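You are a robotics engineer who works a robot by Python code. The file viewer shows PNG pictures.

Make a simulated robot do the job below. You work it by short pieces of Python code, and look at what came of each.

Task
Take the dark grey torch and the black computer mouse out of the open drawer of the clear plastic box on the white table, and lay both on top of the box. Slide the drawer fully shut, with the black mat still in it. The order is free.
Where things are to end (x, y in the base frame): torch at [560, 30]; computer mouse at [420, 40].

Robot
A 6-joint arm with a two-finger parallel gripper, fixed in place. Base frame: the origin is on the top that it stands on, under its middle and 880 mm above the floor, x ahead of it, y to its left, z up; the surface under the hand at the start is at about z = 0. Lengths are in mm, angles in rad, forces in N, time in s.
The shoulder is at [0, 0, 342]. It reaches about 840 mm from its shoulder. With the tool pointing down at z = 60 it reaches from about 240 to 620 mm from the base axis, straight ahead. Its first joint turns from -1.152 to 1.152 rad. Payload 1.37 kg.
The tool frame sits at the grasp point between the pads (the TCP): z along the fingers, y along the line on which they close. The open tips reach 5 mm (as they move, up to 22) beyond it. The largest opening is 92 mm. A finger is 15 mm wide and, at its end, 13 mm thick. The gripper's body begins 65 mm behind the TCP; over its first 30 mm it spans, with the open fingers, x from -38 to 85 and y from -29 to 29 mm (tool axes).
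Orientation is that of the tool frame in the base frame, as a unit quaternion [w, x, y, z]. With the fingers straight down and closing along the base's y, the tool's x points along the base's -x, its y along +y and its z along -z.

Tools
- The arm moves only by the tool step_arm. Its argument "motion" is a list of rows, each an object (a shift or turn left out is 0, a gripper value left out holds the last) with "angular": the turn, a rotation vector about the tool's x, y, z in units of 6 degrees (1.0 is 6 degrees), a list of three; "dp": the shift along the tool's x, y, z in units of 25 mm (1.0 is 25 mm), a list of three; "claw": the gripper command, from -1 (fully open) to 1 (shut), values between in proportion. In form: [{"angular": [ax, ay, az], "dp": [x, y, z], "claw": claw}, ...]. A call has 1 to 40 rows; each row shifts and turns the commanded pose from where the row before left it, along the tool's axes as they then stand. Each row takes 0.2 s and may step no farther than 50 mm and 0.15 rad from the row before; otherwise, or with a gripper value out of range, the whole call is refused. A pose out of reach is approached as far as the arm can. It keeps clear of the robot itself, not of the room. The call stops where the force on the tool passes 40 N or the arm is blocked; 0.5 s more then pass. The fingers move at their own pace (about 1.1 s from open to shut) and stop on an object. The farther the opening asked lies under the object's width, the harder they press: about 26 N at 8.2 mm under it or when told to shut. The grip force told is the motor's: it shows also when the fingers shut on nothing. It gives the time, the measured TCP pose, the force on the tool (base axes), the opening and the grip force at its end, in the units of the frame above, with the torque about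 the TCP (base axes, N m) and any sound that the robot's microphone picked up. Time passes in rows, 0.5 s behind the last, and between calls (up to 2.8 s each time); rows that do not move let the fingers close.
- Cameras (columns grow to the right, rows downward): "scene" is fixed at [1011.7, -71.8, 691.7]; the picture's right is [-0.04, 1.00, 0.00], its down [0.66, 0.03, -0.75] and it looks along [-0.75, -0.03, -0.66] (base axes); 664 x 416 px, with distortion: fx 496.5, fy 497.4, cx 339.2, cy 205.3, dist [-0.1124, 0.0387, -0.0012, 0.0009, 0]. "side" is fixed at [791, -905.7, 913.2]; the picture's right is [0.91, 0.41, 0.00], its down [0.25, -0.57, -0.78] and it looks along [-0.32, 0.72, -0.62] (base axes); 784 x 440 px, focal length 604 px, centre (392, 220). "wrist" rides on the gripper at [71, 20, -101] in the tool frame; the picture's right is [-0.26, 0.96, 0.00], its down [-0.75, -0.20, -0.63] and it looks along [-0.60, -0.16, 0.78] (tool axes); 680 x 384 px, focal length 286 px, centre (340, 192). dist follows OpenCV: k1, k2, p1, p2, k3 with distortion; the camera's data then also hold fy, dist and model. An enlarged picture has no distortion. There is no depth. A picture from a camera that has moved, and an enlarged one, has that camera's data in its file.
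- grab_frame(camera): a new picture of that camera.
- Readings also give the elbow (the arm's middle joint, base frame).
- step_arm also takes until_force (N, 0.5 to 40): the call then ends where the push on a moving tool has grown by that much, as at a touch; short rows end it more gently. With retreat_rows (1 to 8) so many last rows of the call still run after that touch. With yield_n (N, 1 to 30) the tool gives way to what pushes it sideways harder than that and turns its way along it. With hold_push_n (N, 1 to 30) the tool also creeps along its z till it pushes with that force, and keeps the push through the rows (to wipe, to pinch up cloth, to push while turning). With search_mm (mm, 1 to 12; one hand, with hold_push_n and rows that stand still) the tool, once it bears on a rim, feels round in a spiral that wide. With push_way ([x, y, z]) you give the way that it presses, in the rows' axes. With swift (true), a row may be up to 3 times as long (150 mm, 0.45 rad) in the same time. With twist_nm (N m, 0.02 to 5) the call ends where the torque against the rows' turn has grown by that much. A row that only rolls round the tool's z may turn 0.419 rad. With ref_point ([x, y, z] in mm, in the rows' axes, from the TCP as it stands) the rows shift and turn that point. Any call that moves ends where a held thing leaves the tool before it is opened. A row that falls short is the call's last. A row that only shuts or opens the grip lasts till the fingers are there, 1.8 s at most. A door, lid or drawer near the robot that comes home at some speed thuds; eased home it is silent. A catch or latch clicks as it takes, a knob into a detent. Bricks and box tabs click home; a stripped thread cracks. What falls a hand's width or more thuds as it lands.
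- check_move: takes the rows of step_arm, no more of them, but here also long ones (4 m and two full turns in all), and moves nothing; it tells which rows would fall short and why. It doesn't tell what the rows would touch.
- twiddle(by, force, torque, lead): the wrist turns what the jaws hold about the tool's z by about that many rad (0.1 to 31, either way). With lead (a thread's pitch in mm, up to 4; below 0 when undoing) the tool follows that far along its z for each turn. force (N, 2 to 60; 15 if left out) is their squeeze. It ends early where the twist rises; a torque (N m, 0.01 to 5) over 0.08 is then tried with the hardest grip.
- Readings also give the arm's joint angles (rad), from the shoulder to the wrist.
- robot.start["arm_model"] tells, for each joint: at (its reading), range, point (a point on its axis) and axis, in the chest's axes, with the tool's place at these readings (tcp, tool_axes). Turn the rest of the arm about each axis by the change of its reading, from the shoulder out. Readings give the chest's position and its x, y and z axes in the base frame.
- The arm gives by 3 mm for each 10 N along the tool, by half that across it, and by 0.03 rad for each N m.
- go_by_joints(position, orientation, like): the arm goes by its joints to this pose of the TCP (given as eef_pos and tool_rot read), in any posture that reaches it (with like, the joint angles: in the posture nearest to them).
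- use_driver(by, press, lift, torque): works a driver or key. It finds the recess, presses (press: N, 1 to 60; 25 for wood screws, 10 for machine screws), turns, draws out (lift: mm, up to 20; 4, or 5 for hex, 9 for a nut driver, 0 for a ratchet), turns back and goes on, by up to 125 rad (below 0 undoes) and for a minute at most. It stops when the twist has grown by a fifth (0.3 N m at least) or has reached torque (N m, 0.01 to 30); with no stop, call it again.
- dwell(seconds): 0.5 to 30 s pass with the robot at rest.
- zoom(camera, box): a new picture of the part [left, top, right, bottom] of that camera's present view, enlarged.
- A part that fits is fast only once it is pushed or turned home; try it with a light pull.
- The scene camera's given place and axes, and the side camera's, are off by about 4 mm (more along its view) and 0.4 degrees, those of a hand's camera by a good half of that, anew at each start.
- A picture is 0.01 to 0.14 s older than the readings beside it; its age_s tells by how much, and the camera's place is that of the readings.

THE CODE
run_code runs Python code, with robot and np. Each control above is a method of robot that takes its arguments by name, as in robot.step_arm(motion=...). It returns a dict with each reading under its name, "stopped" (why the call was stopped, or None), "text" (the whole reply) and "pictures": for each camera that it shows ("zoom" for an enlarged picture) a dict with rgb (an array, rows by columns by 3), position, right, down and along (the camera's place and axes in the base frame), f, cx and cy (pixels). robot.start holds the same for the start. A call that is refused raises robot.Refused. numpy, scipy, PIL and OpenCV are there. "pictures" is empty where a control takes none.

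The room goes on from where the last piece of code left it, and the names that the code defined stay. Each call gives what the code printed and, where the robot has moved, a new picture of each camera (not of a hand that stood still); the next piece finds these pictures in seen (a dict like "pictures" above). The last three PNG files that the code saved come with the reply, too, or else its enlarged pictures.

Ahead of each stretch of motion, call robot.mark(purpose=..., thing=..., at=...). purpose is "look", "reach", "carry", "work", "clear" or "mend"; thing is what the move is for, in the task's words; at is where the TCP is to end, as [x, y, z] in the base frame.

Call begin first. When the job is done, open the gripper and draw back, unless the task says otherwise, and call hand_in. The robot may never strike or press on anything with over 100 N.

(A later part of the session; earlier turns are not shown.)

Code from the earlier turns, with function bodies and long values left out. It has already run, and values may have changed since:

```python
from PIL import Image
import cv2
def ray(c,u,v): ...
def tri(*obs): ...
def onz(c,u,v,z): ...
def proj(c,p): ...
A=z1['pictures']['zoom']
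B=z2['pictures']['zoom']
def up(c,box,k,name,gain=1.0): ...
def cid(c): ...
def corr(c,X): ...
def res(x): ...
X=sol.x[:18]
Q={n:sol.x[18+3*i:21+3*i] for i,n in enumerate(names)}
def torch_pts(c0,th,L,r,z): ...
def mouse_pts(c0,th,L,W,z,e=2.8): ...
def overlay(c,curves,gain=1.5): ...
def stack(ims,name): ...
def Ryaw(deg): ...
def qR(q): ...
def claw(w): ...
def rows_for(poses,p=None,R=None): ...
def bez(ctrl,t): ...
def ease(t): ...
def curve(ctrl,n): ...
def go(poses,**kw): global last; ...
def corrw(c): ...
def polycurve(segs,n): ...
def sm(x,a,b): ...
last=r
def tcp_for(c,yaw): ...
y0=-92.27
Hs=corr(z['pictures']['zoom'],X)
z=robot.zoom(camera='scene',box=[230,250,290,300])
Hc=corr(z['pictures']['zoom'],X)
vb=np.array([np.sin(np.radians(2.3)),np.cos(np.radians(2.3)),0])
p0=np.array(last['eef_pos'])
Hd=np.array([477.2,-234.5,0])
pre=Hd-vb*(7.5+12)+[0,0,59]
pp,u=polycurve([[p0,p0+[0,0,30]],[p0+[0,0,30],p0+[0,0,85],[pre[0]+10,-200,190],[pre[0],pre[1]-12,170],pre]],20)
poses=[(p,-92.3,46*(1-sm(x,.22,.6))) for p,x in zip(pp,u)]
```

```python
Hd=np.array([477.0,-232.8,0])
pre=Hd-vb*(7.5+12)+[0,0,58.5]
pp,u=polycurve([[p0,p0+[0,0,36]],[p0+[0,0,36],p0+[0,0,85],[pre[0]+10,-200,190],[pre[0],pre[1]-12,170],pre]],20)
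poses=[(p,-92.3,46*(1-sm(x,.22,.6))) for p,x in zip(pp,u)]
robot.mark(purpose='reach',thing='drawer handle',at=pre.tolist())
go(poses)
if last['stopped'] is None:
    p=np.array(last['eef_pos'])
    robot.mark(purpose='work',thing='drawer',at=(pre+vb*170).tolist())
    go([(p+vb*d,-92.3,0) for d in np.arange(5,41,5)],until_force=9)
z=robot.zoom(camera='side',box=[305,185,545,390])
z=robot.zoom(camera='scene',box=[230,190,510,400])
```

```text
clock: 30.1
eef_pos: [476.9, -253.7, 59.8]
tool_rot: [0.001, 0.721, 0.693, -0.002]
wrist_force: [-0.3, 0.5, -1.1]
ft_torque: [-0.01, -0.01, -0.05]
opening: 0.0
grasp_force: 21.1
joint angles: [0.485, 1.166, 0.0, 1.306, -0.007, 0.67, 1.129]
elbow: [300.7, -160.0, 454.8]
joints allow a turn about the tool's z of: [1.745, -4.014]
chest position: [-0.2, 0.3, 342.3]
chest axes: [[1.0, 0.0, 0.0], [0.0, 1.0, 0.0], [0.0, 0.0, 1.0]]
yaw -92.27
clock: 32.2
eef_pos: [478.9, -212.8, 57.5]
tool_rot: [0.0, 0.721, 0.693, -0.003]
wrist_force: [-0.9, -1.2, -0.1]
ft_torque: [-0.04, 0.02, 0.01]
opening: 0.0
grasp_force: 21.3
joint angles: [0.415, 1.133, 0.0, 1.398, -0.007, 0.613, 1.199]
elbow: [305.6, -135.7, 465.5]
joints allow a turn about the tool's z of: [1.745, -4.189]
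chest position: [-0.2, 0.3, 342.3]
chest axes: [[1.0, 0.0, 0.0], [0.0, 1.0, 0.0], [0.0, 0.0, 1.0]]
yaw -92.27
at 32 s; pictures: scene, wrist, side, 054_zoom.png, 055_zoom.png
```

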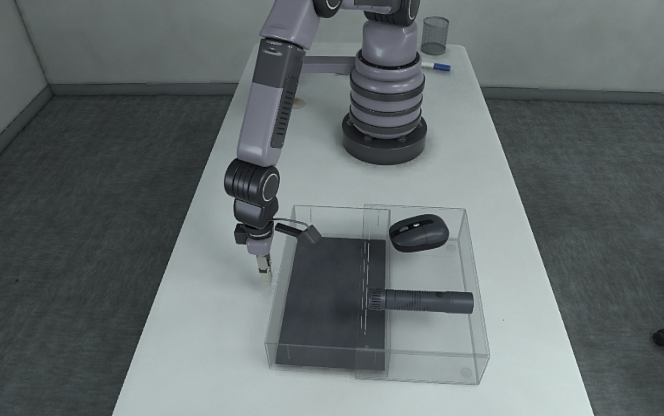

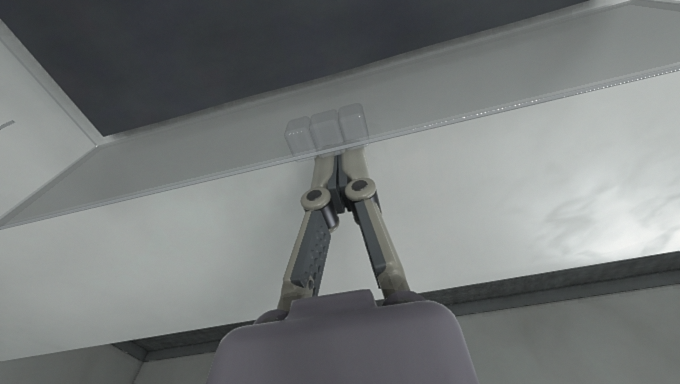

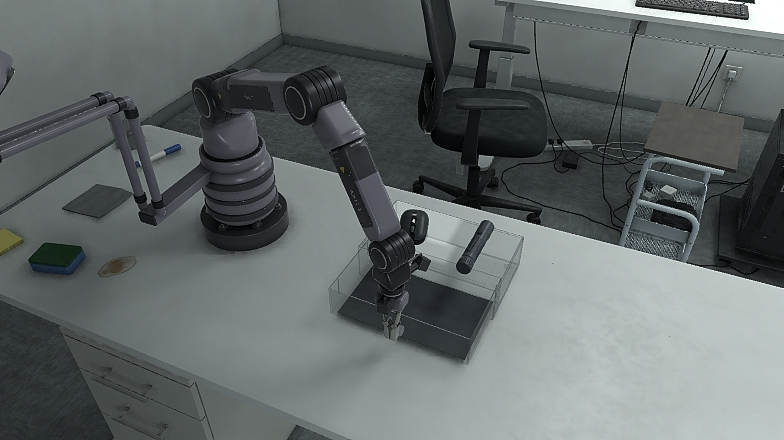

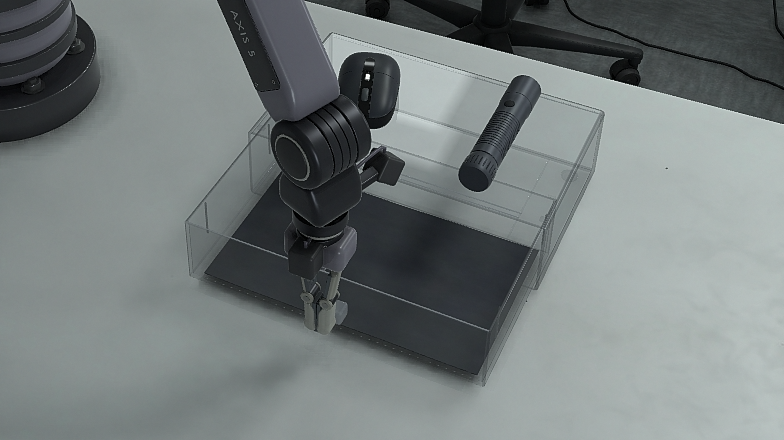

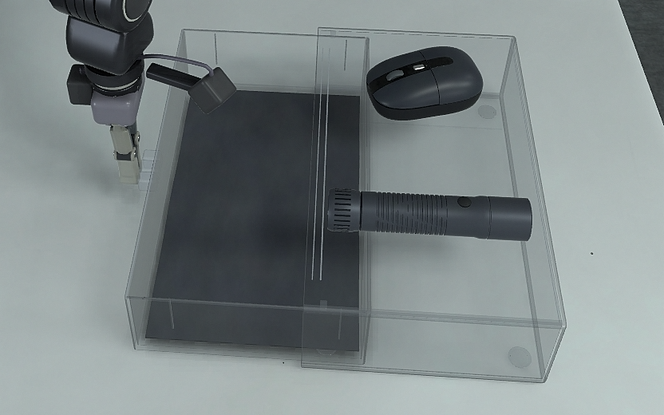

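```python
cA,cB=corr(A,X),corr(B,X)
f1=tri((cA,125,296),(cB,489,331))[0];f2=tri((cA,183,30),(cB,186,221))[0]
rem=[(Q['box tff']-f1)@vb,(Q['box tfn']-f2)@vb];print(f1,f2,rem)
rem=float(np.mean(rem));assert 120<rem<140
p=np.array(last['eef_pos']);pend=p+vb*rem
robot.mark(purpose='work',thing='drawer',at=pend.tolist())
st=np.array([4,8,11,13,14,14,14,13,11,8,5.]);dd=np.cumsum(st)/st.sum()*(rem-14)
go([(p+vb*d,-92.3,0) for d in dd])
if last['stopped'] is None and abs(last['wrist_force'][1])<4:
    p=np.array(last['eef_pos'])
    go([(p+vb*d,-92.3,0) for d in (3,6,8.5,10.5,12,13.5,15,16.5,18,19.5,21)],until_force=3.5)
z=robot.zoom(camera='side',box=[345,185,545,335])
z=robot.zoom(camera='scene',box=[320,190,510,400])
```

```text
[ 624.9 -192.8   79.5] [ 331.7 -180.1   77.8] [np.float64(129.0812779314114), np.float64(129.25844070454687)]
clock: 34.6
eef_pos: [482.9, -98.2, 59.9]
tool_rot: [0.0, 0.721, 0.693, 0.004]
wrist_force: [-0.2, -0.2, -0.9]
ft_torque: [-0.02, -0.01, -0.01]
opening: 0.0
grasp_force: 19.8
joint angles: [0.204, 1.075, 0.0, 1.564, 0.012, 0.497, 1.396]
elbow: [323.0, -67.4, 484.3]
joints allow a turn about the tool's z of: [1.571, -4.363]
chest position: [-0.2, 0.3, 342.3]
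chest axes: [[1.0, 0.0, 0.0], [0.0, 1.0, 0.0], [0.0, 0.0, 1.0]]
yaw -92.27
clock: 37.3
eef_pos: [482.2, -81.9, 60.3]
tool_rot: [-0.003, 0.721, 0.693, 0.0]
wrist_force: [0.6, -0.5, -0.1]
ft_torque: [0.02, -0.02, 0.01]
opening: 0.0
grasp_force: 21.0
joint angles: [0.168, 1.072, 0.0, 1.573, 0.009, 0.503, 1.435]
elbow: [322.4, -56.1, 487.1]
joints allow a turn about the tool's z of: [1.571, -4.363]
chest position: [-0.2, 0.3, 342.3]
chest axes: [[1.0, 0.0, 0.0], [0.0, 1.0, 0.0], [0.0, 0.0, 1.0]]
stopped in row 11: the force on the tool changed by as much as was asked; the commanded pose now lies on the row's line, as far along as the tool got
yaw -92.27
at 37 s; pictures: scene, wrist, side, 059_zoom.png, 060_zoom.png
```

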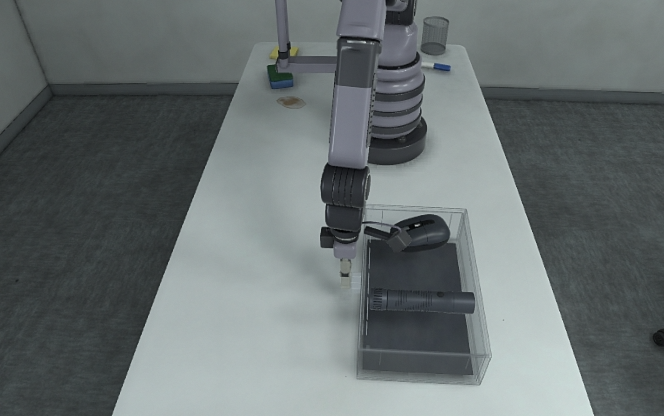

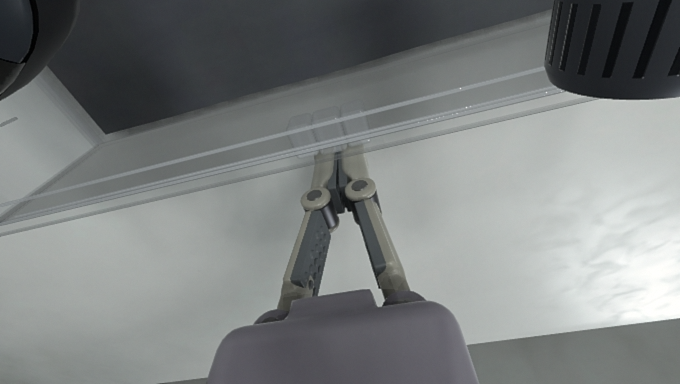

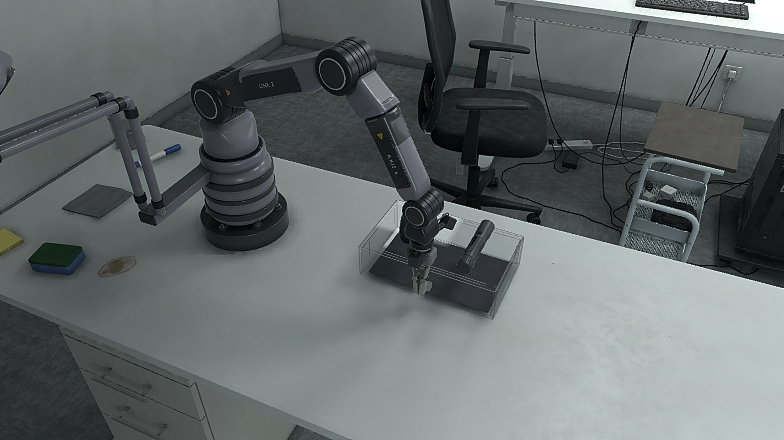

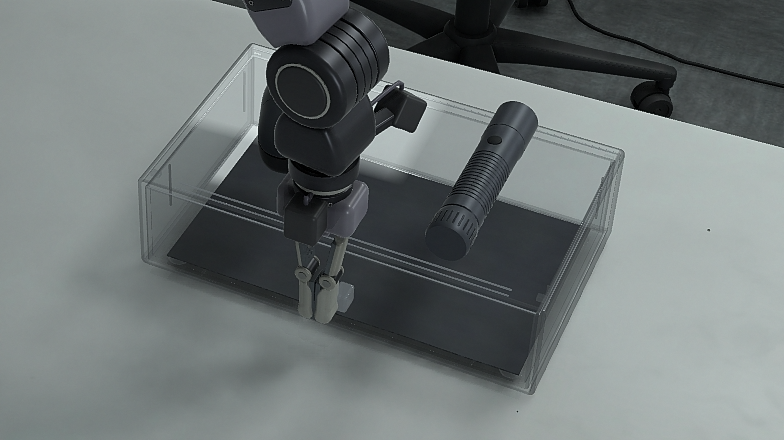

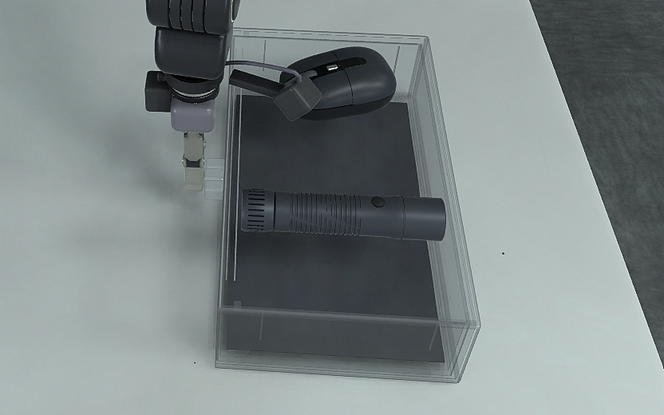

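```python
za=robot.zoom(camera='scene',box=[340,335,410,390])['pictures']['zoom']
zb=robot.zoom(camera='scene',box=[440,335,510,395])['pictures']['zoom']
zc=robot.zoom(camera='side',box=[465,270,535,330])['pictures']['zoom']
```

```text
at 37 s; pictures: 062_zoom.png, 063_zoom.png, 064_zoom.png
```

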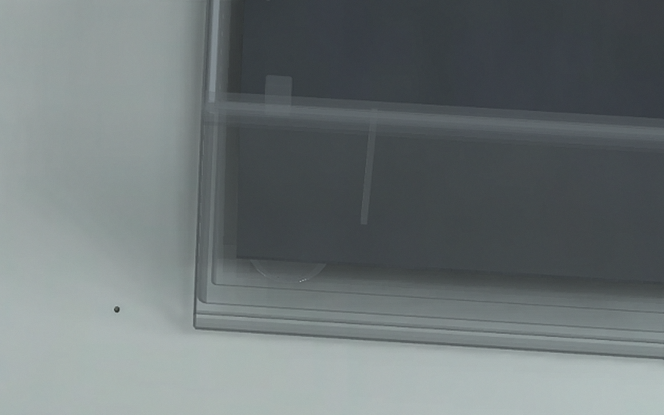

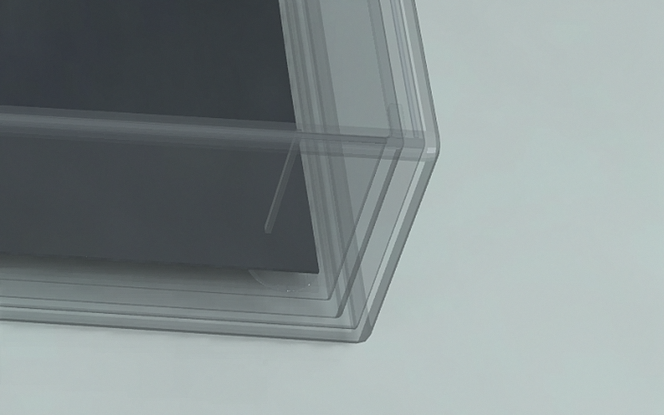

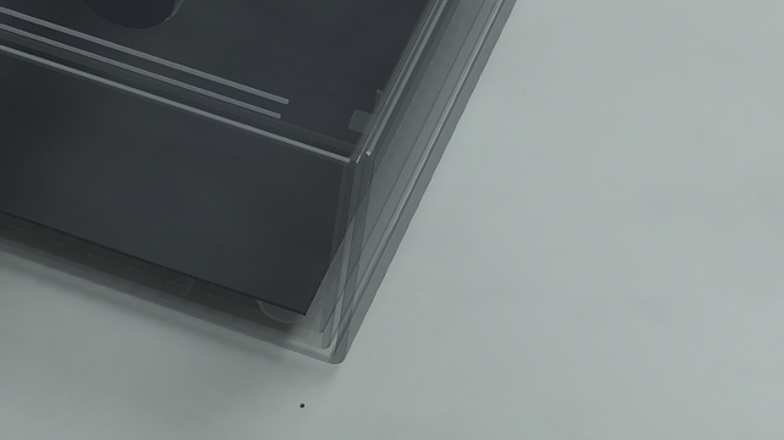

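```python
p=np.array(last['eef_pos']);pe=np.array([465,-195,200.])
pp,u=curve([p,p-vb*45,[472,-165,110],pe],10)
robot.mark(purpose='clear',thing='drawer',at=pe.tolist())
go([(q,-92.3,92*sm(x,.2,.95)) for q,x in zip(pp,u)])
Za=corr(robot.zoom(camera='scene',box=[335,195,505,395])['pictures']['zoom'],X)
Zb=corr(robot.zoom(camera='side',box=[345,185,545,335])['pictures']['zoom'],X)
cur=mouse_pts([420,40],np.radians(-73.9),100,62,104)+torch_pts([560,30],np.radians(87.7),149.5,16,102)
big=lambda im:cv2.resize(im,None,fx=1.7,fy=1.7,interpolation=cv2.INTER_CUBIC)
Image.fromarray(big(overlay(Za,cur,1.3))).save('a.png');Image.fromarray(big(overlay(Zb,cur,1.3))).save('b.png')
Image.fromarray(robot.zoom(camera='scene',box=[340,335,410,390])['pictures']['zoom']['rgb']).save('c.png')
```

```text
clock: 39.6
eef_pos: [466.6, -194.8, 200.4]
tool_rot: [0.003, 0.72, 0.693, -0.001]
wrist_force: [-0.1, 0.1, -0.2]
ft_torque: [-0.01, 0.0, -0.03]
opening: 92.2
grasp_force: 0.2
joint angles: [0.393, 0.806, 0.0, 1.532, -0.005, 0.799, 1.22]
elbow: [259.7, -107.0, 566.0]
joints allow a turn about the tool's z of: [1.745, -4.189]
chest position: [-0.2, 0.3, 342.3]
chest axes: [[1.0, 0.0, 0.0], [0.0, 1.0, 0.0], [0.0, 0.0, 1.0]]
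yaw -92.19
at 40 s; pictures: scene, wrist, side, a.png, b.png, c.png
```

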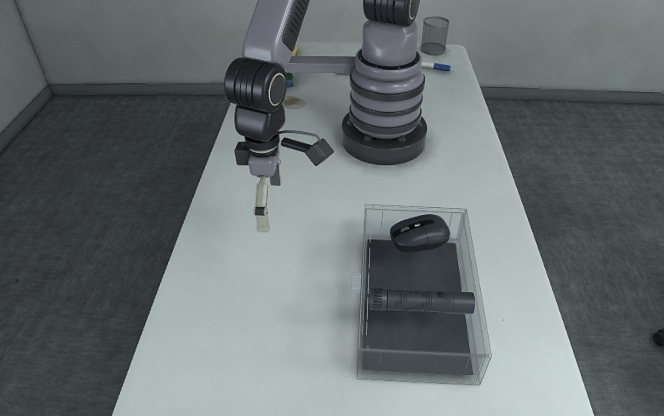

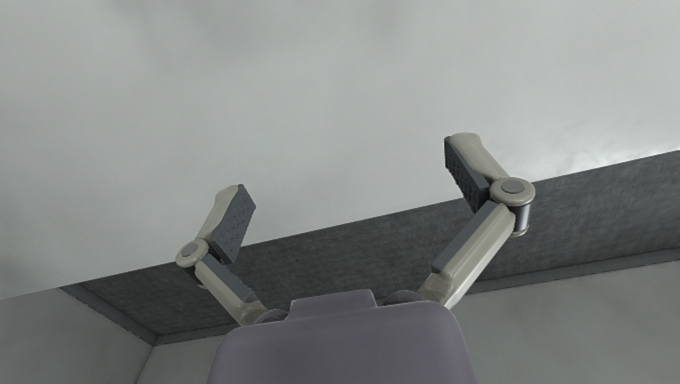

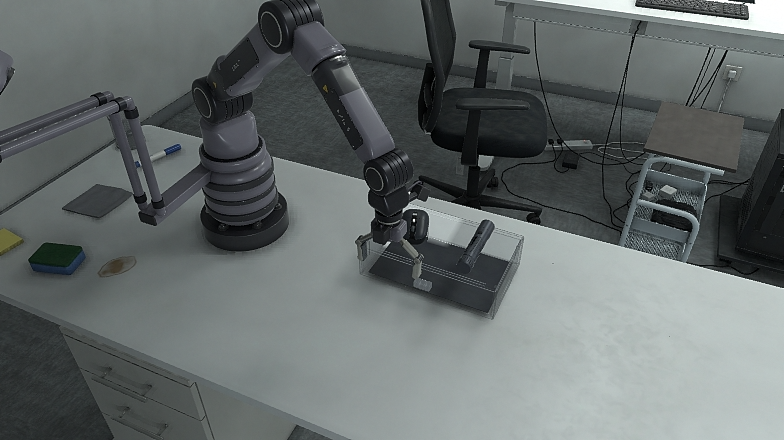

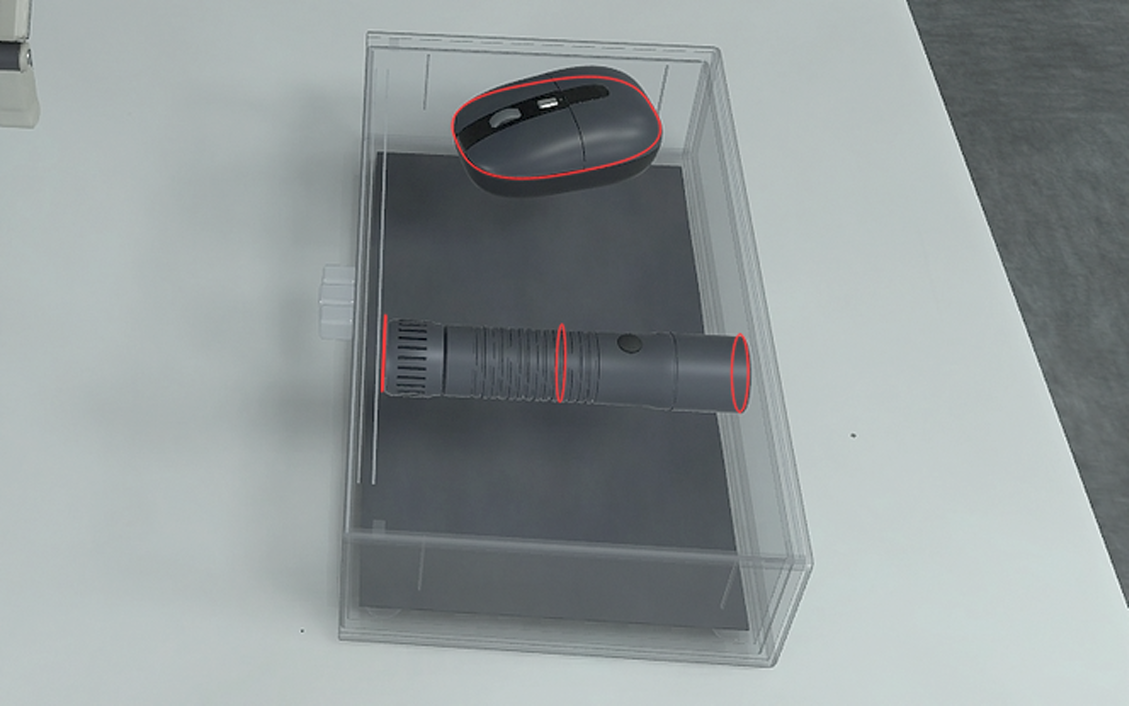

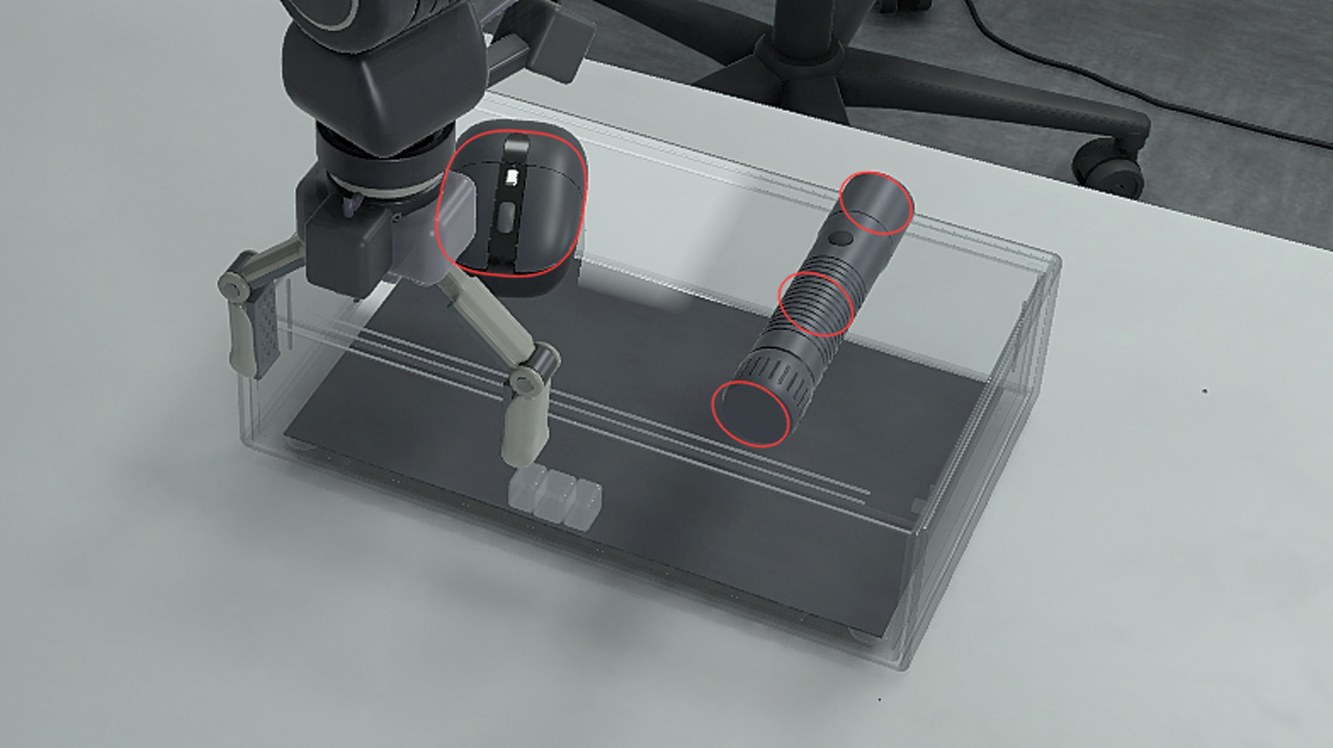

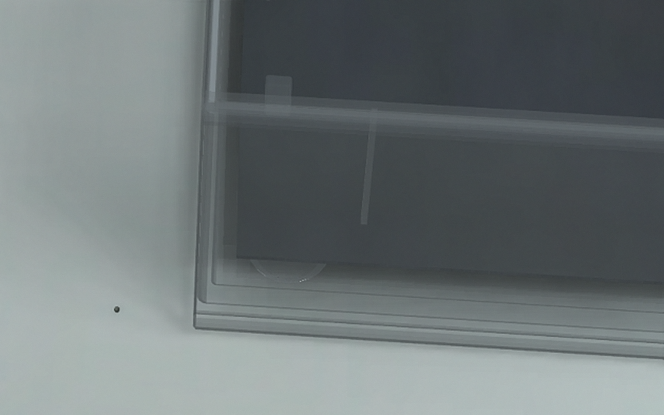

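Request:
hand_in()

```text
Handed in.
```

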